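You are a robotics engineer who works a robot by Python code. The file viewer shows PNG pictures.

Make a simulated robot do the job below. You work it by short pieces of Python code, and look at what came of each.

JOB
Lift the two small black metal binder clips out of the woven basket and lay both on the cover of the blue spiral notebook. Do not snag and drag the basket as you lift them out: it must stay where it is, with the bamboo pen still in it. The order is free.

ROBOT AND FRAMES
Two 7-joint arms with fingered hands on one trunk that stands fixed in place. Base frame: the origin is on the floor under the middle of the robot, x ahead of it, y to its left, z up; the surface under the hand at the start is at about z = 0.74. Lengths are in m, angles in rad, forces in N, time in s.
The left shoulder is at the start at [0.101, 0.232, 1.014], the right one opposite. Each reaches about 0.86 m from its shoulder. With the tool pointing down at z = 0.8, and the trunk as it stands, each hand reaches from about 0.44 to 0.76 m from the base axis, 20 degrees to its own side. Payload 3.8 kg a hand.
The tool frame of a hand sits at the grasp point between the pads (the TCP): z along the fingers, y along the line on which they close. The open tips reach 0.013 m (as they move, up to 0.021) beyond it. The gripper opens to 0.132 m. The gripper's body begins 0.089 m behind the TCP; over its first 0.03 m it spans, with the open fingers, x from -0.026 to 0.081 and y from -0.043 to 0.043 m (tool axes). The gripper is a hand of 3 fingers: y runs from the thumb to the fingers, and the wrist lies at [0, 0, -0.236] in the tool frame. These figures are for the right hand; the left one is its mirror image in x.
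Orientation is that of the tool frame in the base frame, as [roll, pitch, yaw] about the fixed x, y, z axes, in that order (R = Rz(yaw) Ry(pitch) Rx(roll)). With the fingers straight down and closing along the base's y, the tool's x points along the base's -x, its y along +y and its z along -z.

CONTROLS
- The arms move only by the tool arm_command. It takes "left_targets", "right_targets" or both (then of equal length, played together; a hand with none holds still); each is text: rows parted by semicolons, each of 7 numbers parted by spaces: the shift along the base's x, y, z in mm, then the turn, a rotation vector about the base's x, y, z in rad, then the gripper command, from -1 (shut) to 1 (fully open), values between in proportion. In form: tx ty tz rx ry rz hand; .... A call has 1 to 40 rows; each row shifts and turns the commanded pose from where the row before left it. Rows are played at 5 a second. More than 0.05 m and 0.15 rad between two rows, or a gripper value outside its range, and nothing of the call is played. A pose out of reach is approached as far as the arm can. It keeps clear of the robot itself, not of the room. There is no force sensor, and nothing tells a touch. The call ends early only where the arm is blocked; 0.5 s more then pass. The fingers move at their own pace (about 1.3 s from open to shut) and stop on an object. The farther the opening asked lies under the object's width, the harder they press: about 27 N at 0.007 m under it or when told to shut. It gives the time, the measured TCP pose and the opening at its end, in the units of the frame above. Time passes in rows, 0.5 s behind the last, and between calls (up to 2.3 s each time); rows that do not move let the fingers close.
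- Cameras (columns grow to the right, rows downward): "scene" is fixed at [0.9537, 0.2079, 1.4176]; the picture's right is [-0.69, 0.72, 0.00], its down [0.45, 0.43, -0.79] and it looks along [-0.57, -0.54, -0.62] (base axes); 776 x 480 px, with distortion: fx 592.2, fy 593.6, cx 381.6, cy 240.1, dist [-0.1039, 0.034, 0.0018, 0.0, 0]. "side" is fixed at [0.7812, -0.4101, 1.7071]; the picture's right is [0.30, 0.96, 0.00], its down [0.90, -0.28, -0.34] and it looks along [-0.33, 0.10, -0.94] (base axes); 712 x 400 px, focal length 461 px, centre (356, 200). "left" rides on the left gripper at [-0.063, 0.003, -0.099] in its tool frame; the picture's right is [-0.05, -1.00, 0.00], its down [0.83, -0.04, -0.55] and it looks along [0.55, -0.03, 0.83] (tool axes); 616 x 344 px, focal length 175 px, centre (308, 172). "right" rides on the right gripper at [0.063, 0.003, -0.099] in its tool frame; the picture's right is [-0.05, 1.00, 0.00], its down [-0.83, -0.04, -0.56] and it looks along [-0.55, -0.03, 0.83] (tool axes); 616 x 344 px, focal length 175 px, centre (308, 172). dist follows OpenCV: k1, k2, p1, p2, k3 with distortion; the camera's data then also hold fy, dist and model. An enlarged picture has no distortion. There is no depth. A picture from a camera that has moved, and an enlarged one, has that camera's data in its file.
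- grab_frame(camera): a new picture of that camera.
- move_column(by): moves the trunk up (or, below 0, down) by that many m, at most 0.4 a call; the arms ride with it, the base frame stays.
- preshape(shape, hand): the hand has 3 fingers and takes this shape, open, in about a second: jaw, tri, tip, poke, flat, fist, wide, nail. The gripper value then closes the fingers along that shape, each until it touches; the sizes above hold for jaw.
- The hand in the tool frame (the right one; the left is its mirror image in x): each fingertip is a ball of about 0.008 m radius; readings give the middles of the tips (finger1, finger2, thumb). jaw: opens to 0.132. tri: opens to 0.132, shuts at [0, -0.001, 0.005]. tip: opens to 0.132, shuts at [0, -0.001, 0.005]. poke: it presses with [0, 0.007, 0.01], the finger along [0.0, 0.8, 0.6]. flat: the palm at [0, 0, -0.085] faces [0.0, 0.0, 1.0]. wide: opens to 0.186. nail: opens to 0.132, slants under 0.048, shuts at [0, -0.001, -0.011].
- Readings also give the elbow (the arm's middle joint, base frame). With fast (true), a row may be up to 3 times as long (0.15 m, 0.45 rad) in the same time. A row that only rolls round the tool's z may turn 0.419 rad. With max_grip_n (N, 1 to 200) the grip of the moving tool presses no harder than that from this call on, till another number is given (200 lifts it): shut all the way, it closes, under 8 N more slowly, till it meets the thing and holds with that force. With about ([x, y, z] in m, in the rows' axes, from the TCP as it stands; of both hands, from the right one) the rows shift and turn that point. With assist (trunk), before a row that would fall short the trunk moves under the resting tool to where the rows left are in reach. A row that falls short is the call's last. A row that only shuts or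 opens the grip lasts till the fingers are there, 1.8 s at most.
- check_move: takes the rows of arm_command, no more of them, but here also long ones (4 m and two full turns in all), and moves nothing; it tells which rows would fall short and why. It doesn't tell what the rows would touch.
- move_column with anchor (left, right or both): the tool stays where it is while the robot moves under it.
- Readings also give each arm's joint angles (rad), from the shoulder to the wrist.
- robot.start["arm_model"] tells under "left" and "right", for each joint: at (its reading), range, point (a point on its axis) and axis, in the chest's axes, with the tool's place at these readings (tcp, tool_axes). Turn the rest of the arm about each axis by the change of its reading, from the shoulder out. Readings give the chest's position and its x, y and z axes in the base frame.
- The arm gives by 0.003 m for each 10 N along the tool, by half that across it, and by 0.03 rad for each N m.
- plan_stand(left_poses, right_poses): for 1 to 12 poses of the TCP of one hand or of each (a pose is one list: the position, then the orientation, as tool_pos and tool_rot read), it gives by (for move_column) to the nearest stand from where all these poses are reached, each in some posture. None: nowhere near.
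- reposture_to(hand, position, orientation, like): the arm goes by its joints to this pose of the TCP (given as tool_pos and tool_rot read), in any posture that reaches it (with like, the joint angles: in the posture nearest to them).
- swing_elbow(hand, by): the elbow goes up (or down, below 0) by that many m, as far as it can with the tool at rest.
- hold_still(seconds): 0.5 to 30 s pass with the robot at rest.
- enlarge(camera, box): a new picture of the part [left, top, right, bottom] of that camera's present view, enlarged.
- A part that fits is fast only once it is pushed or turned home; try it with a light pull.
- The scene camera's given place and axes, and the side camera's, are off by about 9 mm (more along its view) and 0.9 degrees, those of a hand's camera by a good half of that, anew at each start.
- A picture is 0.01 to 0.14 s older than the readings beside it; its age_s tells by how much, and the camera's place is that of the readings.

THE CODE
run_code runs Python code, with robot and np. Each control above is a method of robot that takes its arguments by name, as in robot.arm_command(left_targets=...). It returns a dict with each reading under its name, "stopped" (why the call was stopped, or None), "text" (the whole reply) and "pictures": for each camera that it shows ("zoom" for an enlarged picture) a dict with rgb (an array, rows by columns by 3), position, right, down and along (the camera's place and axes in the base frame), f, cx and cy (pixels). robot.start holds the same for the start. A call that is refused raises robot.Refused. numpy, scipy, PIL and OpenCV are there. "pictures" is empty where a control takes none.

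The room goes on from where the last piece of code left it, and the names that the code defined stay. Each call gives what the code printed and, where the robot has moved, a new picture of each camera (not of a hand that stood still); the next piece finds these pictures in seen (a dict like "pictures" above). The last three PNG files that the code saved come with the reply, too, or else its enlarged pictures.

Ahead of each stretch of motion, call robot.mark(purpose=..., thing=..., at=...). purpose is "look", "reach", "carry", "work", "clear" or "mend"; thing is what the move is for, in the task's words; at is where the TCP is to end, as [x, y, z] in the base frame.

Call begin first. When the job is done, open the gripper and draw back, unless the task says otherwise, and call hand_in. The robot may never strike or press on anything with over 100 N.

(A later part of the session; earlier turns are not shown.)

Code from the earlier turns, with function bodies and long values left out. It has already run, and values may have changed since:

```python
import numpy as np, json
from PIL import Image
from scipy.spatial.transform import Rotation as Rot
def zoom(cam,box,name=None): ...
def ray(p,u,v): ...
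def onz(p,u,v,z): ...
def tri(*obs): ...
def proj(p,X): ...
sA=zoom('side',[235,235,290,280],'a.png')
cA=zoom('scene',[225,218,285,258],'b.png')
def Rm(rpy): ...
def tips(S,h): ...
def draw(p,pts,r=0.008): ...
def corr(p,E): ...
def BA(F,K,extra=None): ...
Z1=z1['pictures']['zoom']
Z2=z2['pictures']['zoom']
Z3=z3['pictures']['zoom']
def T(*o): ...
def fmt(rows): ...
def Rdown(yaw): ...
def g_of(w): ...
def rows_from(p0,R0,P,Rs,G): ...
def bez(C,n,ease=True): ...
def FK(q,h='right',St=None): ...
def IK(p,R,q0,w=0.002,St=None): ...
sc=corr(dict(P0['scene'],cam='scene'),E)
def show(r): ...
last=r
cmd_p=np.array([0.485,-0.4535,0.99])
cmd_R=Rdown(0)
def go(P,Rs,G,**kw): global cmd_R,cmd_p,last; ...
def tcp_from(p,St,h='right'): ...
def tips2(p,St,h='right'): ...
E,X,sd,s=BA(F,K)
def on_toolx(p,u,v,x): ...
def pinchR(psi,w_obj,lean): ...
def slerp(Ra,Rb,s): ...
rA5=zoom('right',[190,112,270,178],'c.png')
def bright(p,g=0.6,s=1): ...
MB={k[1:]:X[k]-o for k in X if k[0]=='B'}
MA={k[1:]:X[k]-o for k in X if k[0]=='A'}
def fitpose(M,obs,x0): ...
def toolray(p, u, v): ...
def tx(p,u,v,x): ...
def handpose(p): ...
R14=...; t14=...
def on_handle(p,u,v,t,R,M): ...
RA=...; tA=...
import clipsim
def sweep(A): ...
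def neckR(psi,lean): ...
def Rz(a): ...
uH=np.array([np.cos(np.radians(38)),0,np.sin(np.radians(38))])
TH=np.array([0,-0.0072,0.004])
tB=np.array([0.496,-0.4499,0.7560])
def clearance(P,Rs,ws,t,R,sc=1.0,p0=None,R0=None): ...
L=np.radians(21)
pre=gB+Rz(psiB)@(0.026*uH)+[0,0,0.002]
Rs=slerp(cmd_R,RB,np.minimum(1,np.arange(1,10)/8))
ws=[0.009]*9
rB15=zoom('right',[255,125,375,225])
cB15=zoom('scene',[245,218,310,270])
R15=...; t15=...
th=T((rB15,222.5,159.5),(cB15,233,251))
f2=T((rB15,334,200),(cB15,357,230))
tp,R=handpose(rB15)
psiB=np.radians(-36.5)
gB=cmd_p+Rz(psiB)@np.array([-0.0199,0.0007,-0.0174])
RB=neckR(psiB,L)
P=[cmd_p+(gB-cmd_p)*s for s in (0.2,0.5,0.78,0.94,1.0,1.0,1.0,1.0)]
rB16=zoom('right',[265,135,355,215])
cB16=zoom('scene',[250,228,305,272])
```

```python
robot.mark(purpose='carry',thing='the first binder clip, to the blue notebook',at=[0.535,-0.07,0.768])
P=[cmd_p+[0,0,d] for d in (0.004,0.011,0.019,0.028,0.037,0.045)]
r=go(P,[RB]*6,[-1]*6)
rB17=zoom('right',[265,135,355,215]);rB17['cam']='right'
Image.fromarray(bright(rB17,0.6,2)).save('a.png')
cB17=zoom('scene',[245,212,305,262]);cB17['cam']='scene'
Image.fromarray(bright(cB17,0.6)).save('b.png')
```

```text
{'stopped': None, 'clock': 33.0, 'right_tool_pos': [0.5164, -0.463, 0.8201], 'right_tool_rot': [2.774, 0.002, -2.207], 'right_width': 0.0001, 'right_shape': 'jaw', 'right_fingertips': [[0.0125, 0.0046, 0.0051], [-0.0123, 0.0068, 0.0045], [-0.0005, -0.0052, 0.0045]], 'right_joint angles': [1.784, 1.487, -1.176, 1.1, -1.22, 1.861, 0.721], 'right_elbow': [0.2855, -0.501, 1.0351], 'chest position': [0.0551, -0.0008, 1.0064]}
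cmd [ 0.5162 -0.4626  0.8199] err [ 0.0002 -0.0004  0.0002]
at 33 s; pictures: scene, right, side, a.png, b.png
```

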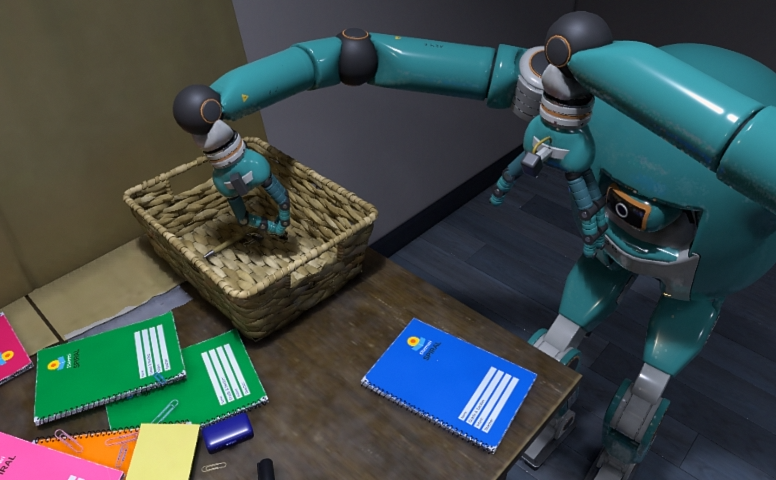

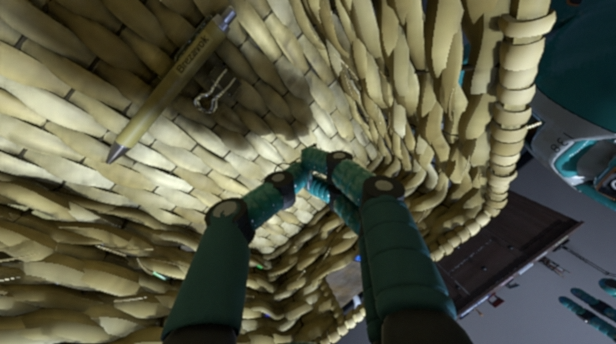

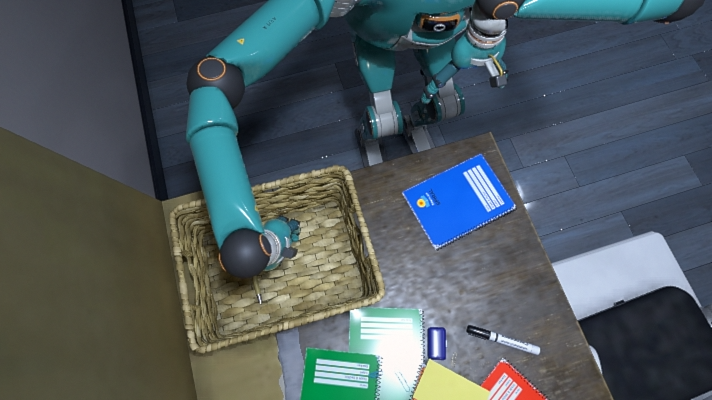

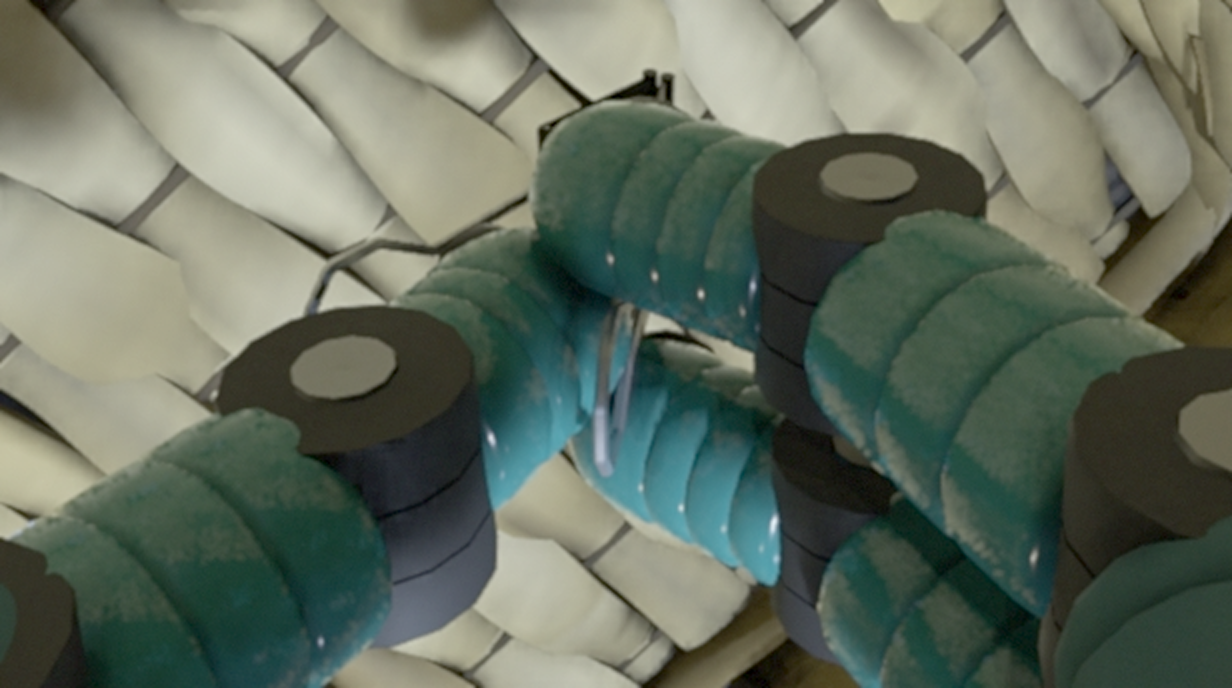

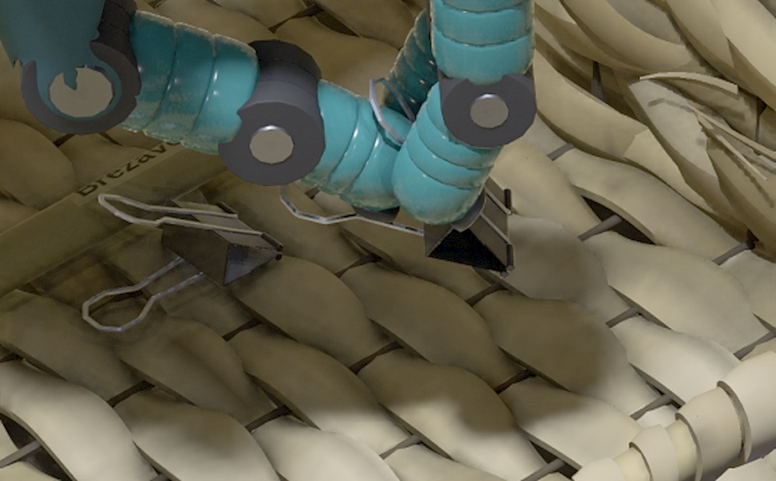

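```python
t17,R17=fitpose(MB,[('j-',rB17,334,38),('b-',rB17,270,66),('up',rB17,302,235),('j-',cB17,508,190),('j+',cB17,511,268),('t+',cB17,467,229),('b+',cB17,426,257),('up',cB17,373,82),('lo',cB17,283,190)],[0.50,-0.45,0.80,0,-0.4,-0.6])
tp,R=handpose(rB17);print('jaw in tool',R.T@(t17-tp),'jaw-tcp',t17-tp)
psiN=np.radians(-12);RN=neckR(psiN,L)
hovN=np.array([0.512,-0.068,0.800])
P,sv=bez([cmd_p,cmd_p+[0,0,0.17],(0.52,-0.30,1.02),(0.515,-0.068,0.95),hovN],24)
Rs=slerp(cmd_R,RN,np.clip((sv-0.15)/0.7,0,1))
print(P.round(3));print(np.linalg.norm(np.diff(P,axis=0),axis=1).max())
chk=robot.check_move(right_targets=fmt(rows_from(cmd_p,cmd_R,P,Rs,[-1]*len(P))));print(chk['text'])
```

```text
pose [ 0.5015 -0.4529  0.7969] [ -4.7 -22.6 -35.1] res [ 0.2  0.2 -0.2  0.1  0.8 -0.6  0.1 -0.4  0.3  0.2 -1.2 -0.9  0.3  0.4
  0.1  0.7 -0.4  0.2]
jaw in tool [0.0011 0.0083 0.0279] jaw-tcp [-0.0149  0.0097 -0.023 ]
[[ 0.516 -0.462  0.83 ]
 [ 0.516 -0.461  0.843]
 [ 0.516 -0.459  0.859]
 [ 0.516 -0.454  0.877]
 [ 0.516 -0.446  0.897]
 [ 0.517 -0.433  0.917]
 [ 0.517 -0.414  0.936]
 [ 0.517 -0.39   0.951]
 [ 0.517 -0.362  0.962]
 [ 0.517 -0.332  0.968]
 [ 0.517 -0.3    0.97 ]
 [ 0.517 -0.268  0.968]
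 [ 0.517 -0.236  0.962]
 [ 0.516 -0.205  0.953]
 [ 0.516 -0.176  0.941]
 [ 0.515 -0.15   0.927]
 [ 0.515 -0.127  0.911]
 [ 0.514 -0.107  0.893]
 [ 0.514 -0.092  0.874]
 [ 0.513 -0.081  0.856]
 [ 0.513 -0.074  0.838]
 [ 0.512 -0.07   0.823]
 [ 0.512 -0.068  0.81 ]
 [ 0.512 -0.068  0.8  ]]
0.03233513278820655
every row is in reach
right fingertips at the last pose, as now bent (base frame): [[0.503, -0.078, 0.797], [0.507, -0.055, 0.797], [0.515, -0.069, 0.794]]
at 33 s; pictures: scene, side
```

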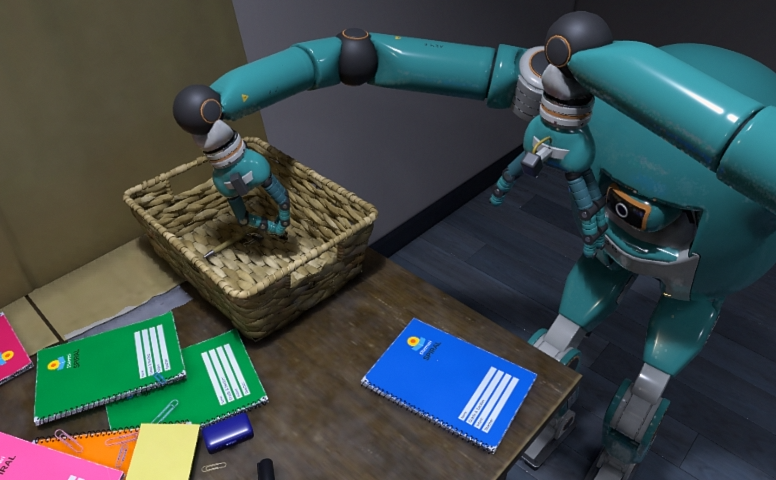

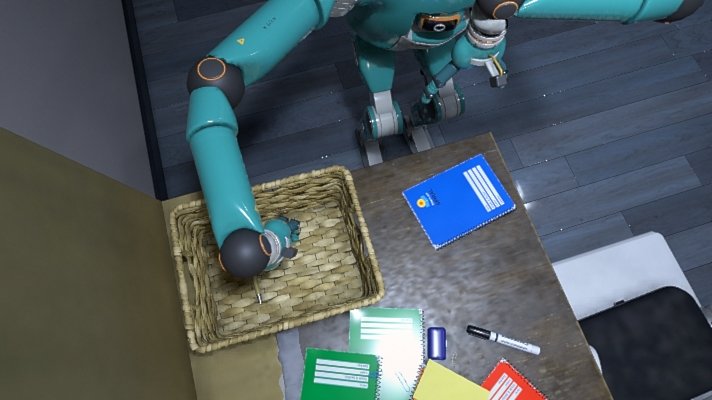

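```python
P,sv=bez([cmd_p,cmd_p+[0,0,0.15],(0.52,-0.31,0.99),(0.515,-0.068,0.92),hovN],23)
Rs=slerp(cmd_R,RN,np.clip((sv-0.15)/0.7,0,1))
print(P[(P[:,1]>-0.39)&(P[:,1]<-0.22)].round(3))
robot.mark(purpose='carry',thing='the first binder clip, to the blue notebook',at=[0.516,-0.069,0.771])
r=go(P,Rs,[-1]*len(P))
rB18=zoom('right',[265,135,355,215]);rB18['cam']='right'
Image.fromarray(bright(rB18,0.7,2)).save('a.png')
uv=proj(sc,hovN-[0,0,0.012]);print(uv)
cB18=zoom('scene',[int(uv[0]-45),int(uv[1]-30),int(uv[0]+45),int(uv[1]+45)]);cB18['cam']='scene'
Image.fromarray(bright(cB18,0.7)).save('b.png')
```

```text
[[ 0.517 -0.377  0.938]
 [ 0.517 -0.348  0.944]
 [ 0.517 -0.317  0.947]
 [ 0.517 -0.286  0.945]
 [ 0.517 -0.254  0.941]
 [ 0.517 -0.224  0.934]]
{'stopped': None, 'clock': 38.0, 'right_tool_pos': [0.5123, -0.0674, 0.7989], 'right_tool_rot': [2.775, 0.0, -1.783], 'right_width': 0.0001, 'right_shape': 'jaw', 'right_fingertips': [[0.0125, 0.0046, 0.0051], [-0.0123, 0.0068, 0.0045], [-0.0005, -0.0052, 0.0045]], 'right_joint angles': [2.119, 0.836, -1.443, 1.382, -1.107, 1.613, 1.213], 'right_elbow': [0.4131, -0.3192, 1.0419], 'chest position': [0.0537, 0.0004, 1.0071]}
cmd [ 0.512 -0.068  0.8  ] err [ 0.0003  0.0006 -0.0011]
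[465.8755 364.4665]
at 38 s; pictures: scene, right, side, a.png, b.png
```

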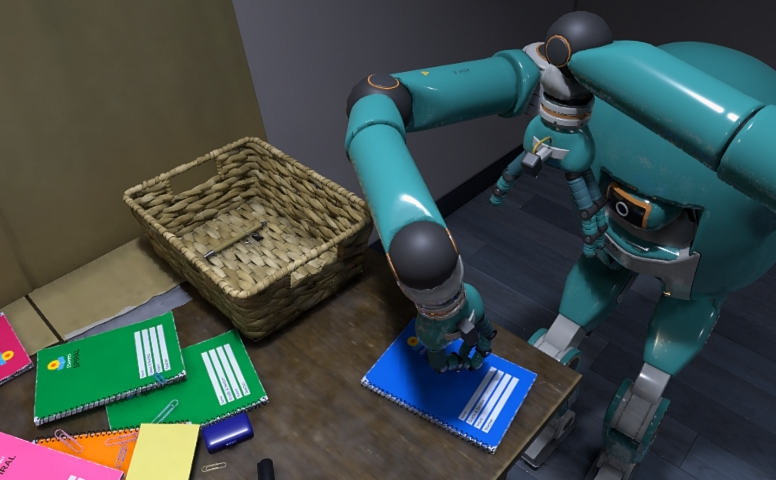

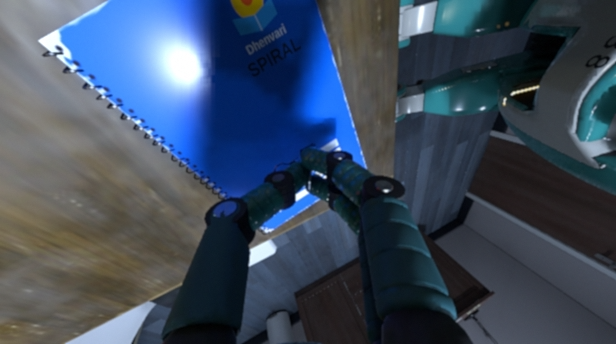

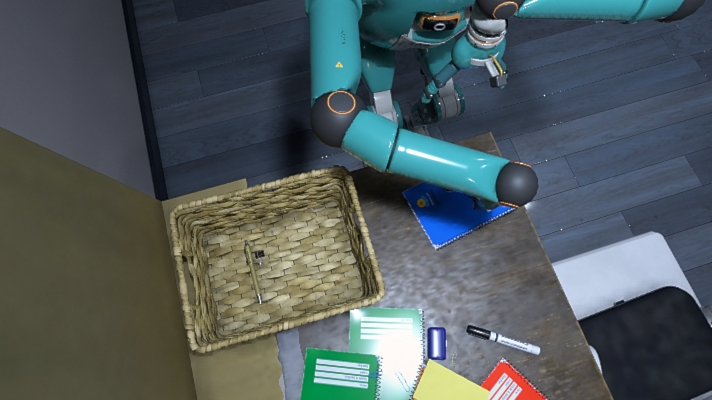

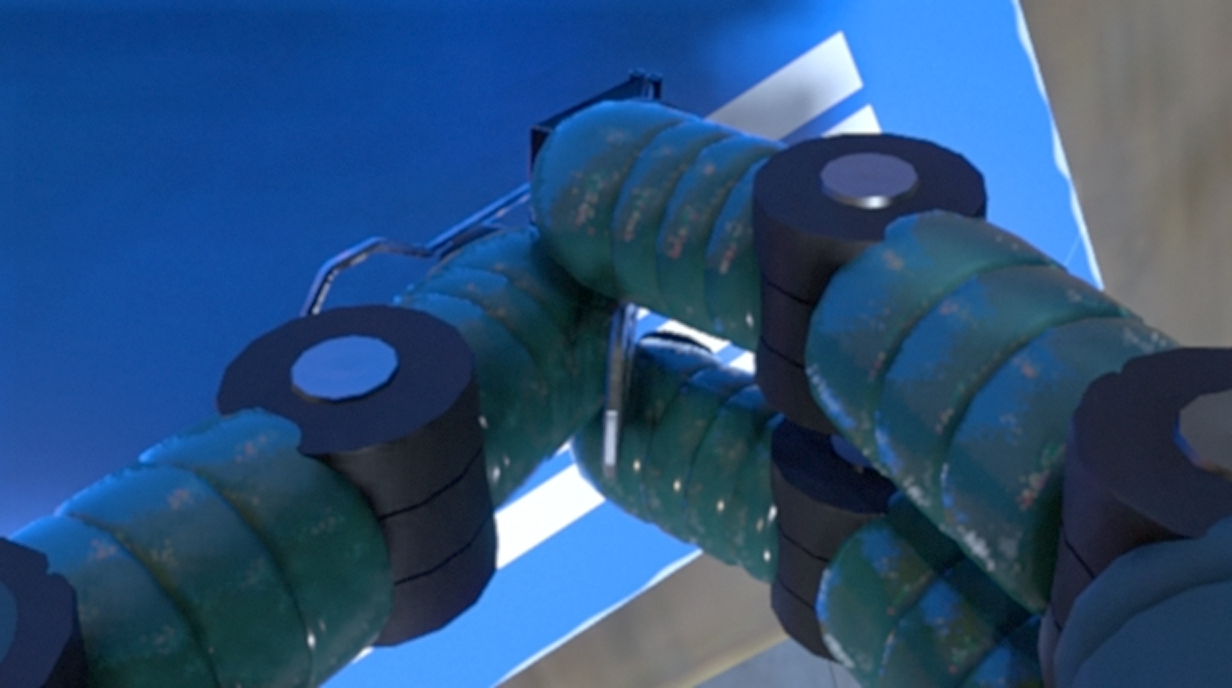

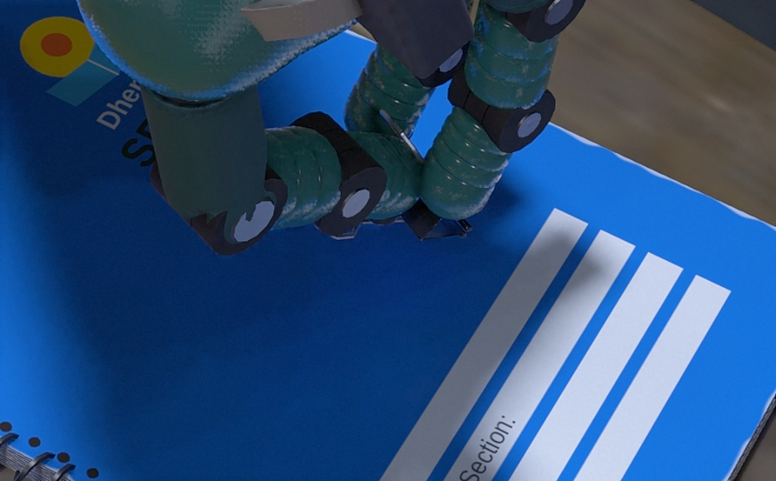

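```python
print('L1',T((rB18,420.5,15.5),(cB18,555,208)),X['L1'])
print('L1b',T((rB18,431.5,43),(cB18,588,222)))
rL=zoom('right',[215,0,325,85],'a.png');rL['cam']='right'
rC=zoom('right',[20,10,130,110],'b.png');rC['cam']='right'
sN2=zoom('side',[395,170,465,255],'c.png');sN2['cam']='side'
t18,R18=fitpose(MB,[('j-',rB18,328,38),('b-',rB18,266,64),('up',rB18,305,236),('j+',cB18,468,229),('b+',cB18,422,240),('up',cB18,381,111)],[0.495,-0.065,0.776,0,-0.4,-0.2])
print(handpose(rB18)[0])
```

```text
L1 (array([ 0.4619, -0.0541,  0.7504]), [0.0006072901144350756, 0.0006072901144350432]) [ 0.4619 -0.0537  0.7517]
L1b (array([ 0.4606, -0.0461,  0.751 ]), [0.000647751430632861, 0.0006477514306328636])
pose [ 0.4962 -0.0643  0.7787] [  0.1 -24.4 -13.1] res [ 0.3  0.8 -0.4  0.8  0.7 -1.3 -0.2 -0.9 -0.8 -0.2  0.3  1.1]
[ 0.5123 -0.0669  0.8001]
at 38 s; pictures: a.png, b.png, c.png
```

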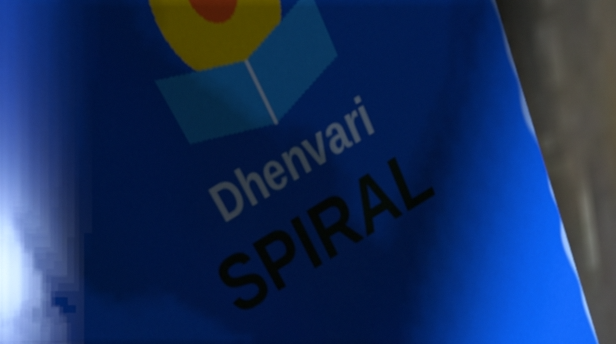

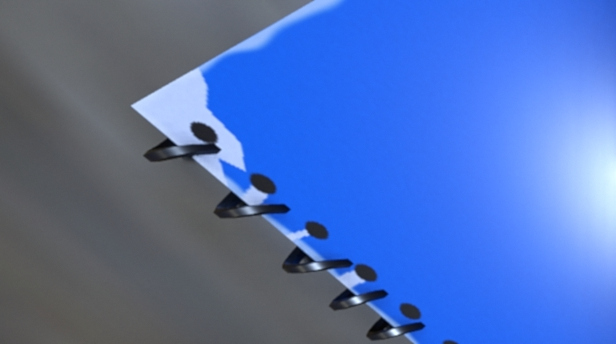

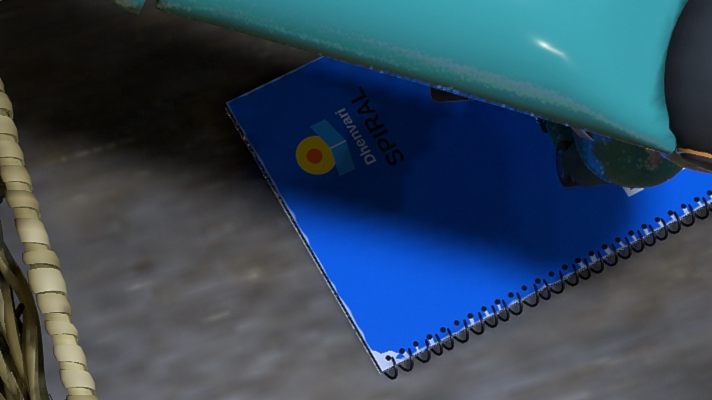

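```python
sN_=Rz(psiN)@np.array([1.,0,0])
put=np.array([cmd_p[0],cmd_p[1],0.7718])+0.0035*sN_
robot.mark(purpose='carry',thing='the first binder clip, onto the blue notebook',at=[float(v) for v in put])
P=[cmd_p-[0,0,0.007],cmd_p-[0,0,0.016],cmd_p-[0,0,0.023],cmd_p-[0,0,0.0262]+0.001*sN_,put]
r=go(P,[RN]*5,[-1]*5)
away=put+Rz(psiN)@(0.032*uH)+[0,0,0.004]
robot.mark(purpose='clear',thing='the first binder clip',at=[float(v) for v in away])
r=go([put,put],[RN]*2,[g_of(0.011)]*2)
cB19=zoom('scene',[435,345,505,400]);cB19['cam']='scene'
Image.fromarray(bright(cB19,0.6)).save('a.png')
rB19=zoom('right',[265,135,355,215]);rB19['cam']='right'
Image.fromarray(bright(rB19,0.7,2)).save('b.png')
```

```text
{'stopped': None, 'clock': 39.3, 'right_tool_pos': [0.5163, -0.07, 0.7719], 'right_tool_rot': [2.775, 0.002, -1.783], 'right_width': 0.0001, 'right_shape': 'jaw', 'right_fingertips': [[0.0125, 0.0046, 0.0051], [-0.0123, 0.0068, 0.0045], [-0.0005, -0.0052, 0.0045]], 'right_joint angles': [2.077, 0.819, -1.457, 1.361, -1.138, 1.578, 1.187], 'right_elbow': [0.4127, -0.3193, 1.0275], 'chest position': [0.0537, 0.0004, 1.0071]}
cmd [ 0.5154 -0.0687  0.7718] err [ 0.0009 -0.0013  0.0001]
{'stopped': None, 'clock': 40.5, 'right_tool_pos': [0.516, -0.0698, 0.7719], 'right_tool_rot': [2.775, 0.003, -1.784], 'right_width': 0.0121, 'right_shape': 'jaw', 'right_fingertips': [[0.0117, 0.0138, 0.0055], [-0.0117, 0.0148, 0.0051], [0.0004, -0.0136, 0.0038]], 'right_joint angles': [2.077, 0.819, -1.457, 1.363, -1.138, 1.576, 1.189], 'right_elbow': [0.4127, -0.3193, 1.0275], 'chest position': [0.0537, 0.0004, 1.0071]}
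cmd [ 0.5154 -0.0687  0.7718] err [ 0.0006 -0.0011  0.0001]
at 41 s; pictures: scene, right, side, a.png, b.png
```

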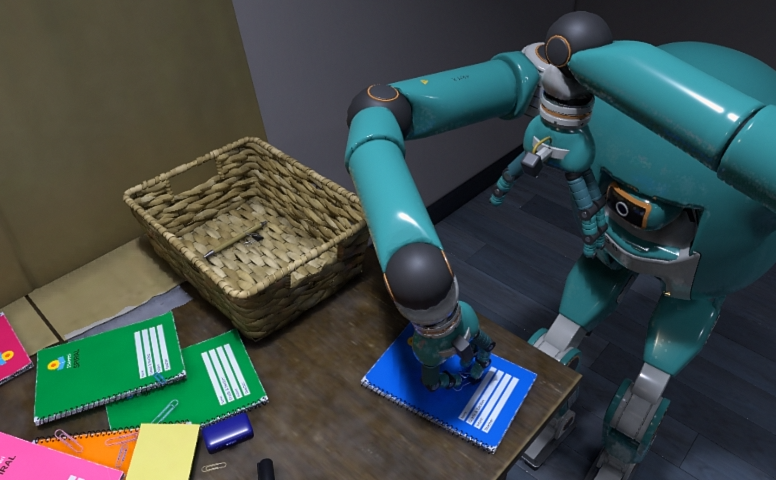

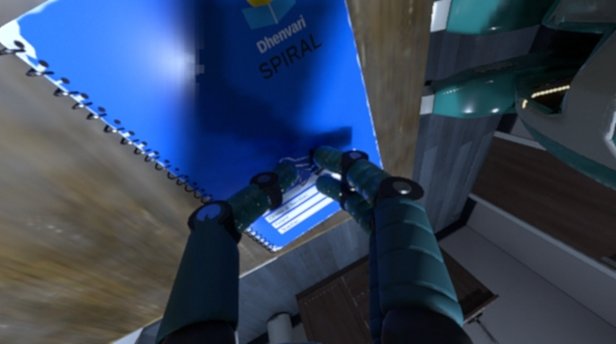

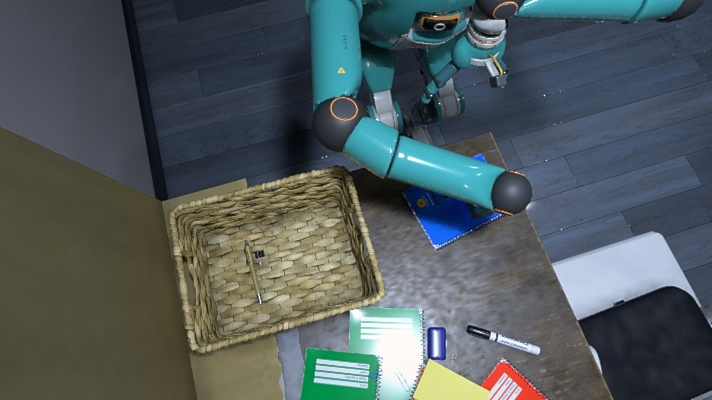

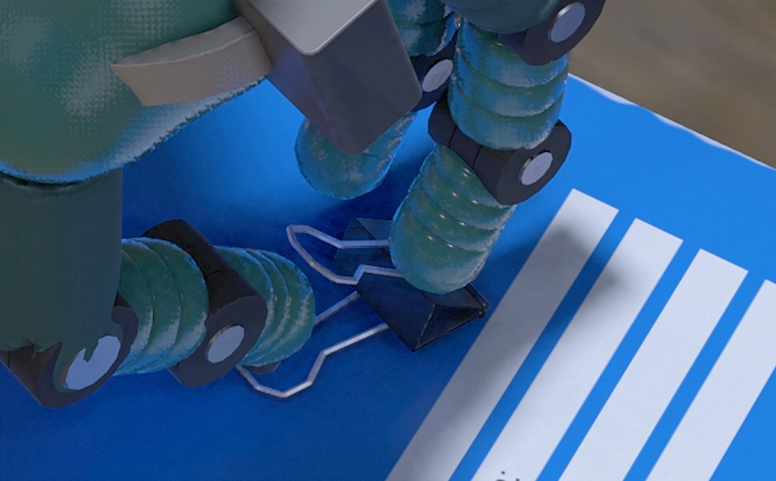

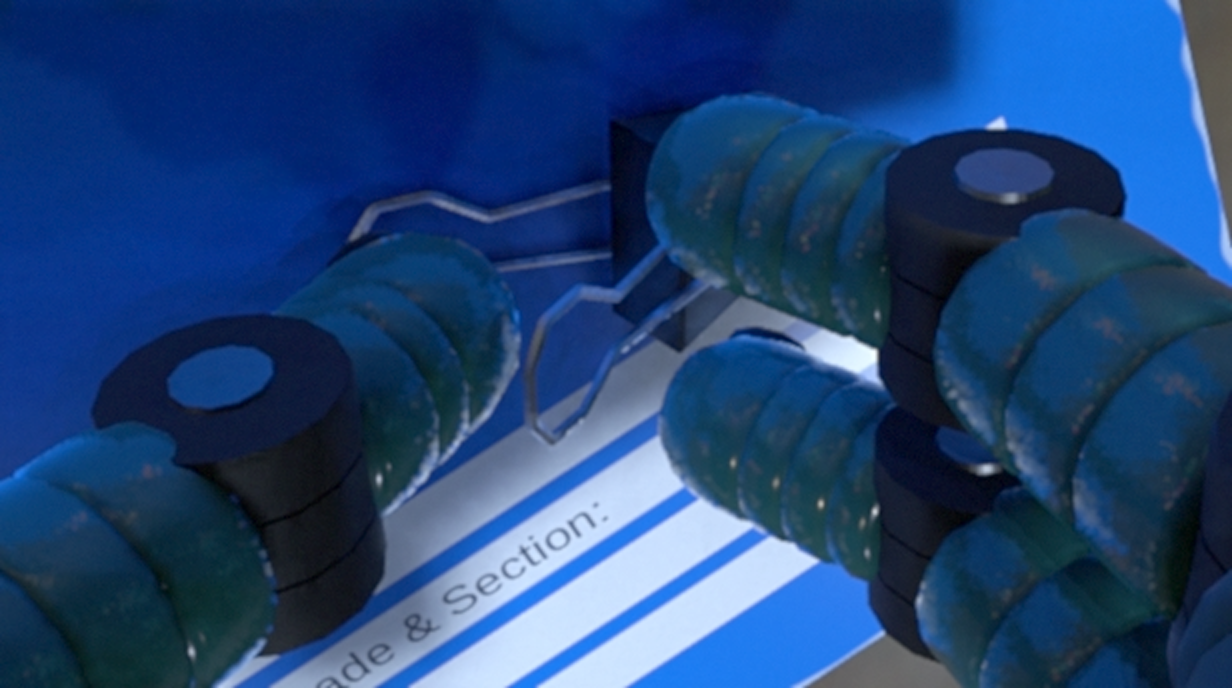

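```python
sA2=zoom('side',[235,235,290,280]);cA2=zoom('scene',[225,218,285,258]);sA2['cam']='side';cA2['cam']='scene'
Image.fromarray(np.vstack([np.hstack([sA['rgb'],sA2['rgb']]),np.hstack([cA['rgb'][:,32:744],cA2['rgb'][:,32:744]])])).save('a.png')
pt=T((Z1,281,338),(Z2,188,253),(Z3,226,267))[0];pb=T((sA,208,47),(cA,533,46))[0]
print('pen',pt,pb,'A',(X['Aj-']+X['Aj+'])/2,tA)
tA0=(X['Aj-']+X['Aj+'])/2
print('pen rel A (mm)',(pt-tA0)*1000,(pb-tA0)*1000)
# pen edges in the close hand view, relative to the clip fitted in the same view
for uv in [(206,100),(209,200),(134,100),(145,200)]: print(uv,((onz(corr(rA5,E),*uv,tA[2]+0.004)-tA)*1000).round(1))
s2=open('clipsim.py').read()
s2=s2.replace("kind,sc,mode,lean,pt,w0,F,mu,creep=a[:9];log=[] if len(a)>9 else None","kind,sc,mode,lean,pt,w0,F,mu,creep,roll=a[:10];log=None").replace("    p0=np.array(pt,float)-Rh@ref","    Rh=Rot.from_euler('x',-np.radians(roll)).as_matrix()@Rh\n    p0=np.array(pt,float)-Rh@ref")
open('clipsim.py','w').write(s2)
A=[]
for kind in ('wire','plate'):
    for pt_,roll in [((26.5,0,10.8),0),((28.3,0,13),0),((27.5,0,12),6),((27.5,1.5,12),6),((27.5,-1.5,12),6),((29,0,13.5),6),((27,0,11.5),10)]:
        A.append((kind,.905,'ii',21,pt_,9,3,1,10,roll))
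sweep(A)
for pt_,roll in [((26.5,0,10.8),0),((28.3,0,13),0),((27.5,0,12),6),((27.5,0,12.5),6),((27,0,11.5),10)]:
    Rh=Rot.from_euler('x',-np.radians(roll)).as_matrix()@neckR(0,np.radians(21));p0=np.array(pt_)-Rh@[0,-7.2,4]
    m=99
    for yf in (3.7,8,12.5):
        Pl,rad=clipsim.hand([yf,yf,-yf-1.5]);Pw=p0+Pl@Rh.T
        m=min(m,(np.hypot(Pw[:,1]+20,Pw[:,2]-4)-rad-5.4).min())
    print(pt_,roll,'pen clearance mm',round(m,1))
```

```text
pen [ 0.6149 -0.5504  0.7628] [ 0.4752 -0.5513  0.7616] A [ 0.5059 -0.5307  0.7582] [ 0.5054 -0.5315  0.7572]
pen rel A (mm) [108.9342 -19.7625   4.6308] [-30.719  -20.6525   3.4194]
(206, 100) [  2.1 -14.4   4. ]
(209, 200) [ 19.4 -15.    4. ]
(134, 100) [  3.8 -25.7   4. ]
(145, 200) [ 20.9 -25.5   4. ]
('wire', 0.905, 'ii', 21, (26.5, 0, 10.8), 9, 3, 1, 10, 0) HELD [ 0.6  0.2 19.1] [3.7 5.7] [ -3. -20.   2.]
('wire', 0.905, 'ii', 21, (28.3, 0, 13), 9, 3, 1, 10, 0) HELD [ 0.5  0.3 19.2] [3.7 5.7] [ -3. -20.   1.]
('wire', 0.905, 'ii', 21, (27.5, 0, 12), 9, 3, 1, 10, 6) HELD [ 0.4 -0.5 18.3] [3.7 5.7] [ -5. -23.  11.]
('wire', 0.905, 'ii', 21, (27.5, 1.5, 12), 9, 3, 1, 10, 6) HELD [ 0.9 -1.5 17.6] [3.7 5.7] [ -6. -27.  17.]
('wire', 0.905, 'ii', 21, (27.5, -1.5, 12), 9, 3, 1, 10, 6) HELD [-1.1  0.8 18.7] [3.7 5.7] [ -3. -19.   4.]
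('wire', 0.905, 'ii', 21, (29, 0, 13.5), 9, 3, 1, 10, 6) HELD [-1.9  0.9 18.5] [3.7 5.7] [  1. -20.   5.]
('wire', 0.905, 'ii', 21, (27, 0, 11.5), 9, 3, 1, 10, 10) HELD [-0.5 -0.8 17.8] [3.7 5.7] [ -4. -26.  19.]
('plate', 0.905, 'ii', 21, (26.5, 0, 10.8), 9, 3, 1, 10, 0) HELD [ 1.1 -1.  16.6] [3.7 5.7] [-12. -30. -16.]
('plate', 0.905, 'ii', 21, (28.3, 0, 13), 9, 3, 1, 10, 0) HELD [ 2.5 -0.2 17.2] [3.7 5.7] [-17. -35. -21.]
('plate', 0.905, 'ii', 21, (27.5, 0, 12), 9, 3, 1, 10, 6) lost [118.5 -58.4  61.6] [3.7 5.7] [180. -38.  61.]
('plate', 0.905, 'ii', 21, (27.5, 1.5, 12), 9, 3, 1, 10, 6) lost [-13.4 -23.5  59.4] [3.7 5.7] [-0. -1. 43.]
('plate', 0.905, 'ii', 21, (27.5, -1.5, 12), 9, 3, 1, 10, 6) HELD [ 2.9  1.8 15.7] [3.7 5.7] [-29. -28. -14.]
('plate', 0.905, 'ii', 21, (29, 0, 13.5), 9, 3, 1, 10, 6) lost [106.6 -33.   70.8] [3.7 5.7] [ 0. -1. 44.]
('plate', 0.905, 'ii', 21, (27, 0, 11.5), 9, 3, 1, 10, 10) lost [-16.9 -27.2  56.3] [3.7 5.7] [-0. -1. 35.]
(26.5, 0, 10.8) 0 pen clearance mm -0.8
(28.3, 0, 13) 0 pen clearance mm 1.0
(27.5, 0, 12) 6 pen clearance mm 1.4
(27.5, 0, 12.5) 6 pen clearance mm 1.8
(27, 0, 11.5) 10 pen clearance mm 1.8
at 41 s; pictures: a.png
```

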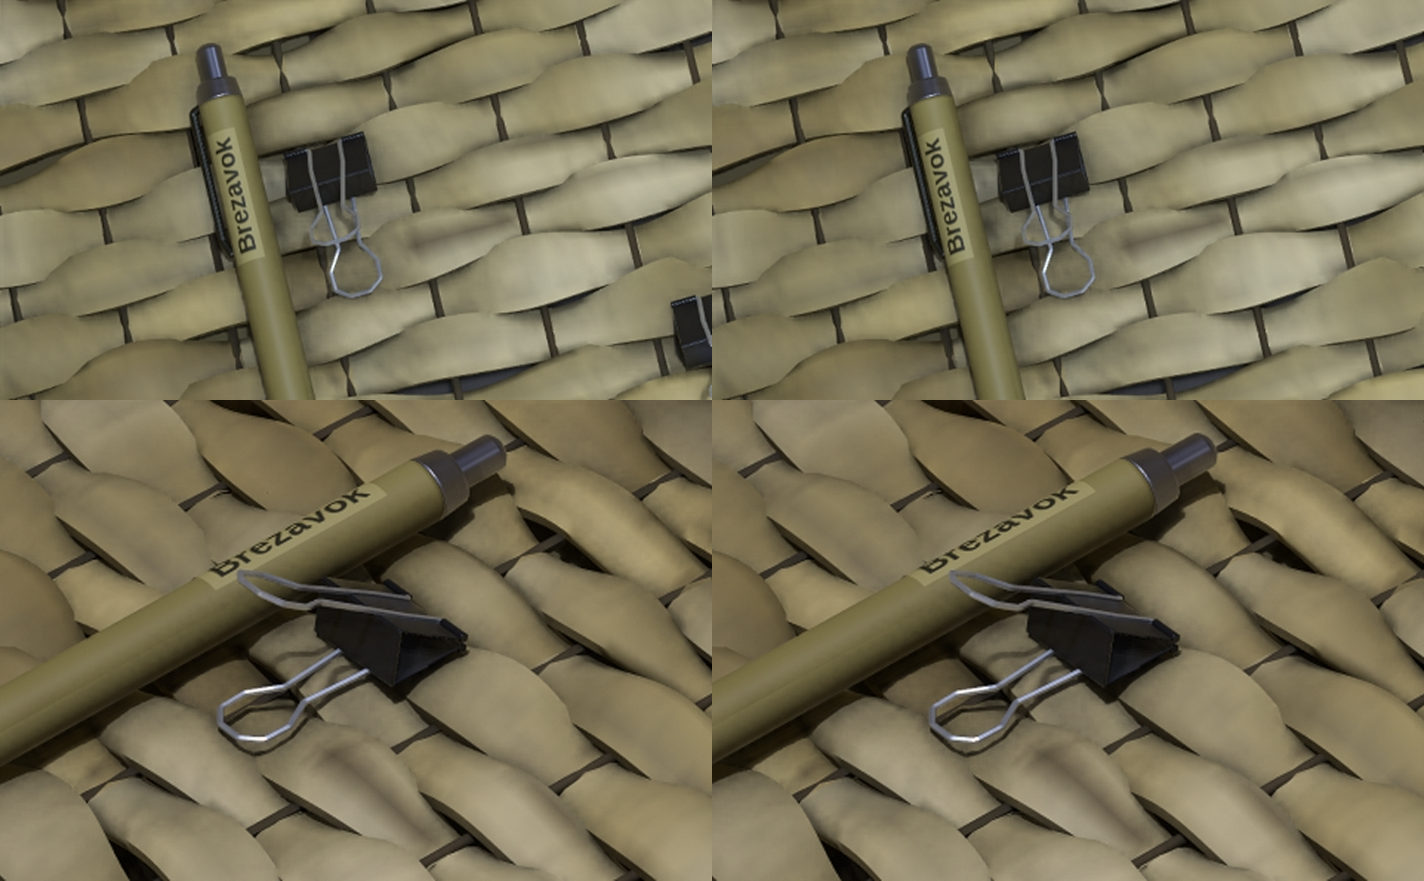

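```python
print(np.abs(sA['rgb'].astype(int)-sA2['rgb']).mean(), sA['rgb'][320:350,685:705].mean(), sA2['rgb'][320:350,685:705].mean())
a=zoom('side',[195,190,375,335],'a.png')
b=zoom('scene',[170,190,330,300],'b.png')
Image.fromarray(sA2['rgb']).save('c.png')
```

```text
3.4945973782771538 39.39222222222222 109.76777777777778
at 41 s; pictures: a.png, b.png, c.png
```

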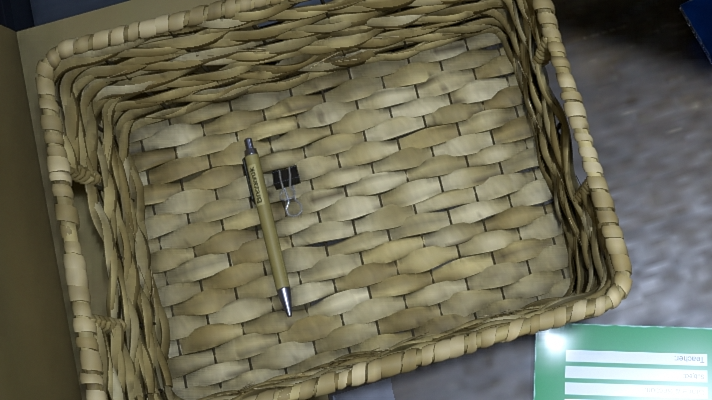

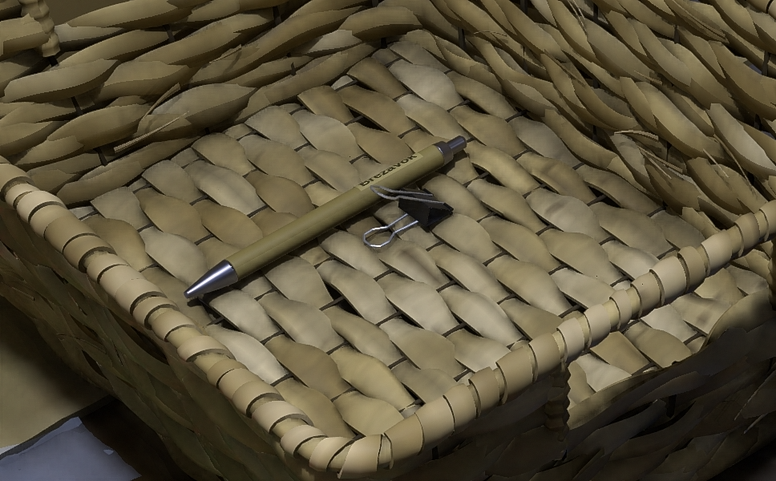

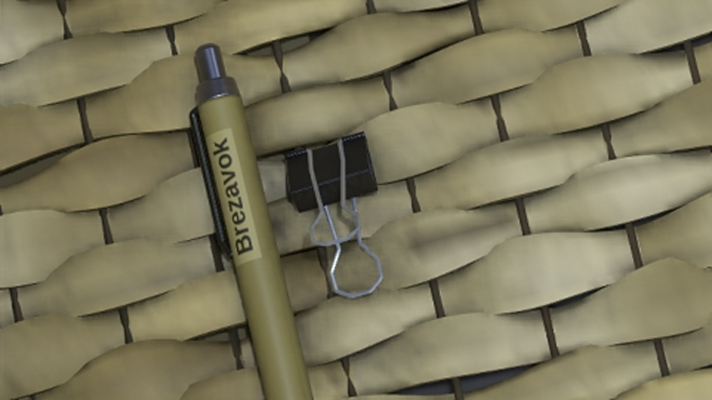

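```python
tA1=np.array([0.5057,-0.5311,0.7577]);LA=np.radians(20.5)
RAg=neckR(0,LA);gA=tA1+np.array([0.0283,0.0003,0.0132])-RAg@TH
preA=gA+0.024*uH+[0,0,0.002]
u_=Rz(psiN)@uH
P1=[cmd_p+u_*0.008,cmd_p+u_*0.019+[0,0,0.0005],cmd_p+u_*0.031+[0,0,0.003]]
s0=P1[-1]
P2,sv=bez([s0,s0+[0.02,-0.01,0.10],(0.53,-0.26,1.0),(0.52,-0.47,0.99),preA+[0.008,0,0.09],preA],22)
# keep the speed of the first rows going into the arc
Rs2=slerp(RN,RAg,np.clip((sv-0.08)/0.7,0,1))
print(P2.round(3),np.linalg.norm(np.diff(np.vstack([s0,P2]),axis=0),axis=1).round(3))
t19,R19=fitpose(MB,[('b-',rB19,306,60.5),('t+',rB19,340,175),('up',rB19,268,213),('j+',cB19,486,310),('t+',cB19,436,303),('b+',cB19,416,350),('up',cB19,292,235),('lo',cB19,255,385)],[0.495,-0.065,0.753,0,0,-0.2])
print(clearance(np.vstack([P1,P2[:3]]),[RN]*3+Rs2[:3],[0.011]*6,t19,R19,1.0,cmd_p,cmd_R).T)
print(clearance(P2[-4:],Rs2[-4:],[0.011]*4,tA1,np.eye(3),.905,P2[-5],Rs2[-5]).T)
chk=robot.check_move(right_targets=fmt(rows_from(cmd_p,cmd_R,np.vstack([P1,P2,gA]),[RN]*3+Rs2+[RAg],[g_of(0.011)]*26)));print(chk['text'])
```

```text
[[ 0.541 -0.076  0.805]
 [ 0.543 -0.081  0.82 ]
 [ 0.545 -0.09   0.837]
 [ 0.545 -0.104  0.856]
 [ 0.545 -0.123  0.874]
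 [ 0.544 -0.146  0.892]
 [ 0.543 -0.174  0.909]
 [ 0.541 -0.205  0.923]
 [ 0.54  -0.239  0.935]
 [ 0.538 -0.275  0.944]
 [ 0.537 -0.312  0.948]
 [ 0.536 -0.35   0.949]
 [ 0.536 -0.387  0.945]
 [ 0.537 -0.422  0.936]
 [ 0.539 -0.453  0.922]
 [ 0.542 -0.48   0.904]
 [ 0.544 -0.5    0.883]
 [ 0.547 -0.515  0.861]
 [ 0.548 -0.524  0.84 ]
 [ 0.549 -0.528  0.821]
 [ 0.548 -0.53   0.806]
 [ 0.548 -0.531  0.794]] [0.012 0.016 0.019 0.023 0.027 0.03  0.032 0.034 0.036 0.037 0.038 0.038
 0.037 0.036 0.034 0.032 0.03  0.027 0.023 0.019 0.016 0.012]
pose [ 0.4901 -0.0605  0.7514] [  5.6  -0.8 -11.4] res [ 0.5  1.   2.3  0.8  1.6 -1.1 -0.6 -0.8 -1.1  0.3 -0.5  0.7 -0.   1.4
 -1.4  0.7]
[[ 2.6  2.5  3.7 12.8 23.9 39.5]
 [ 0.5  0.3  1.7 11.7 22.1 36.3]
 [ 3.3  7.7 14.  24.5 30.9 42.2]]
[[51.4 33.1 18.5  8.1]
 [53.7 34.3 19.   8.3]
 [48.3 32.7 22.4 17.5]]
every row is in reach
right fingertips at the last pose, as now bent (base frame): [[0.514, -0.543, 0.777], [0.514, -0.519, 0.777], [0.54, -0.531, 0.768]]
at 41 s; pictures: scene, side
```

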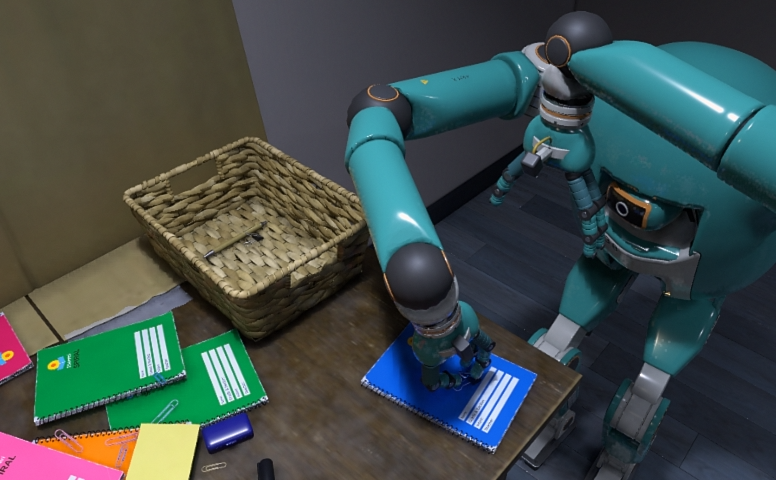

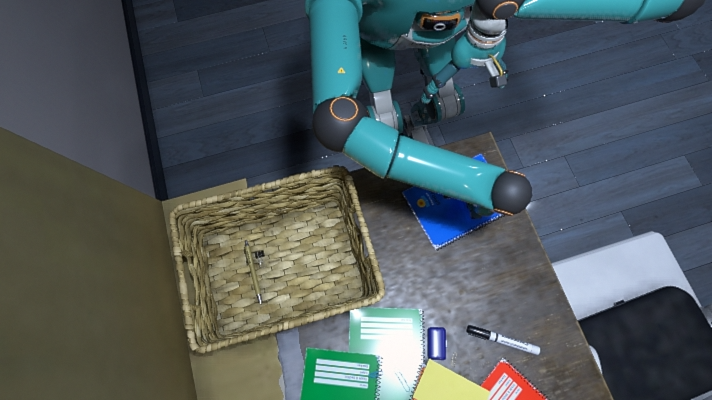

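```python
u_=Rz(psiN)@np.array([np.cos(np.radians(47)),0,np.sin(np.radians(47))])
P1=[cmd_p+u_*0.008,cmd_p+u_*0.019,cmd_p+u_*0.032+[0,0,0.001]]
s0=P1[-1]
P2,sv=bez([s0,s0+[0.025,-0.01,0.09],(0.53,-0.26,0.99),(0.52,-0.47,0.98),preA+[0.008,0,0.09],preA],21)
Rs2=slerp(RN,RAg,np.clip((sv-0.08)/0.7,0,1))
c=clearance(np.vstack([P1,P2[:3]]),[RN]*3+Rs2[:3],[0.011]*6,t19,R19,1.0,cmd_p,cmd_R);print(c.T)
print(P2[(P2[:,1]<-0.22)&(P2[:,1]>-0.42)].round(3))
assert c.min()>0.8
robot.mark(purpose='clear',thing='the first binder clip',at=[float(v) for v in s0])
r=go(P1,[RN]*3,[g_of(0.011)]*3)
robot.mark(purpose='reach',thing='the second binder clip, beside the pen',at=[float(v) for v in gA])
r=go(P2,Rs2,[g_of(0.011)]*len(P2))
rA20=zoom('right',[255,120,365,220]);rA20['cam']='right'
Image.fromarray(bright(rA20,0.6,2)).save('a.png')
cA20=zoom('scene',[218,205,283,257]);cA20['cam']='scene'
Image.fromarray(bright(cA20,0.6)).save('b.png')
MA['t-']=MA['t+']*[1,-1,1];MA['b+']=np.array([0.0137,0.0095,-0.0014]);MA['b-']=np.array([0.0137,-0.0095,-0.001])
for n in MA: print(n,2*proj(corr(rA20,E),tA1+MA[n]),proj(corr(cA20,E),tA1+MA[n]))
```

```text
[[ 3.6  3.6  5.5 14.3 25.9 42.3]
 [ 1.6  1.6  3.6 13.2 24.  38.8]
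 [ 3.3  6.5 12.  22.6 30.8 43.6]]
[[ 0.539 -0.256  0.932]
 [ 0.538 -0.294  0.939]
 [ 0.537 -0.333  0.942]
 [ 0.536 -0.371  0.94 ]
 [ 0.537 -0.408  0.934]]
{'stopped': None, 'clock': 41.6, 'right_tool_pos': [0.5384, -0.0732, 0.798], 'right_tool_rot': [2.773, 0.001, -1.783], 'right_width': 0.0121, 'right_shape': 'jaw', 'right_fingertips': [[0.0117, 0.0138, 0.0055], [-0.0117, 0.0148, 0.0051], [0.0004, -0.0136, 0.0038]], 'right_joint angles': [2.115, 0.794, -1.443, 1.248, -1.121, 1.649, 1.126], 'right_elbow': [0.4152, -0.3092, 1.0383], 'chest position': [0.0536, 0.0004, 1.0071]}
cmd [ 0.5368 -0.0733  0.7962] err [0.0016 0.0001 0.0018]
{'stopped': None, 'clock': 46.2, 'right_tool_pos': [0.5489, -0.5315, 0.793], 'right_tool_rot': [2.787, -0.003, -1.572], 'right_width': 0.0122, 'right_shape': 'jaw', 'right_fingertips': [[0.0117, 0.0138, 0.0055], [-0.0117, 0.0148, 0.0051], [0.0004, -0.0136, 0.0038]], 'right_joint angles': [2.077, 1.264, -1.827, 0.656, -1.175, 1.772, -0.211], 'right_elbow': [0.3424, -0.443, 1.043], 'chest position': [0.0557, 0.0006, 1.0018]}
cmd [ 0.5476 -0.5308  0.7939] err [ 0.0013 -0.0007 -0.0009]
j- [801.0893 104.8445] [454.8933 261.2962]
j+ [793.9667 233.1764] [512.8889 303.9785]
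t+ [749.9336 276.9699] [464.8843 298.2179]
up [662.23   298.4871] [346.5711 260.4843]
lo [534.951  218.9811] [330.0747 373.4222]
t- [750.7162 139.6374] [403.8681 256.014 ]
b+ [701.2416 251.0552] [458.0545 340.7466]
b- [699.9302 121.923 ] [398.4846 297.6931]
at 46 s; pictures: scene, right, side, a.png, b.png
```

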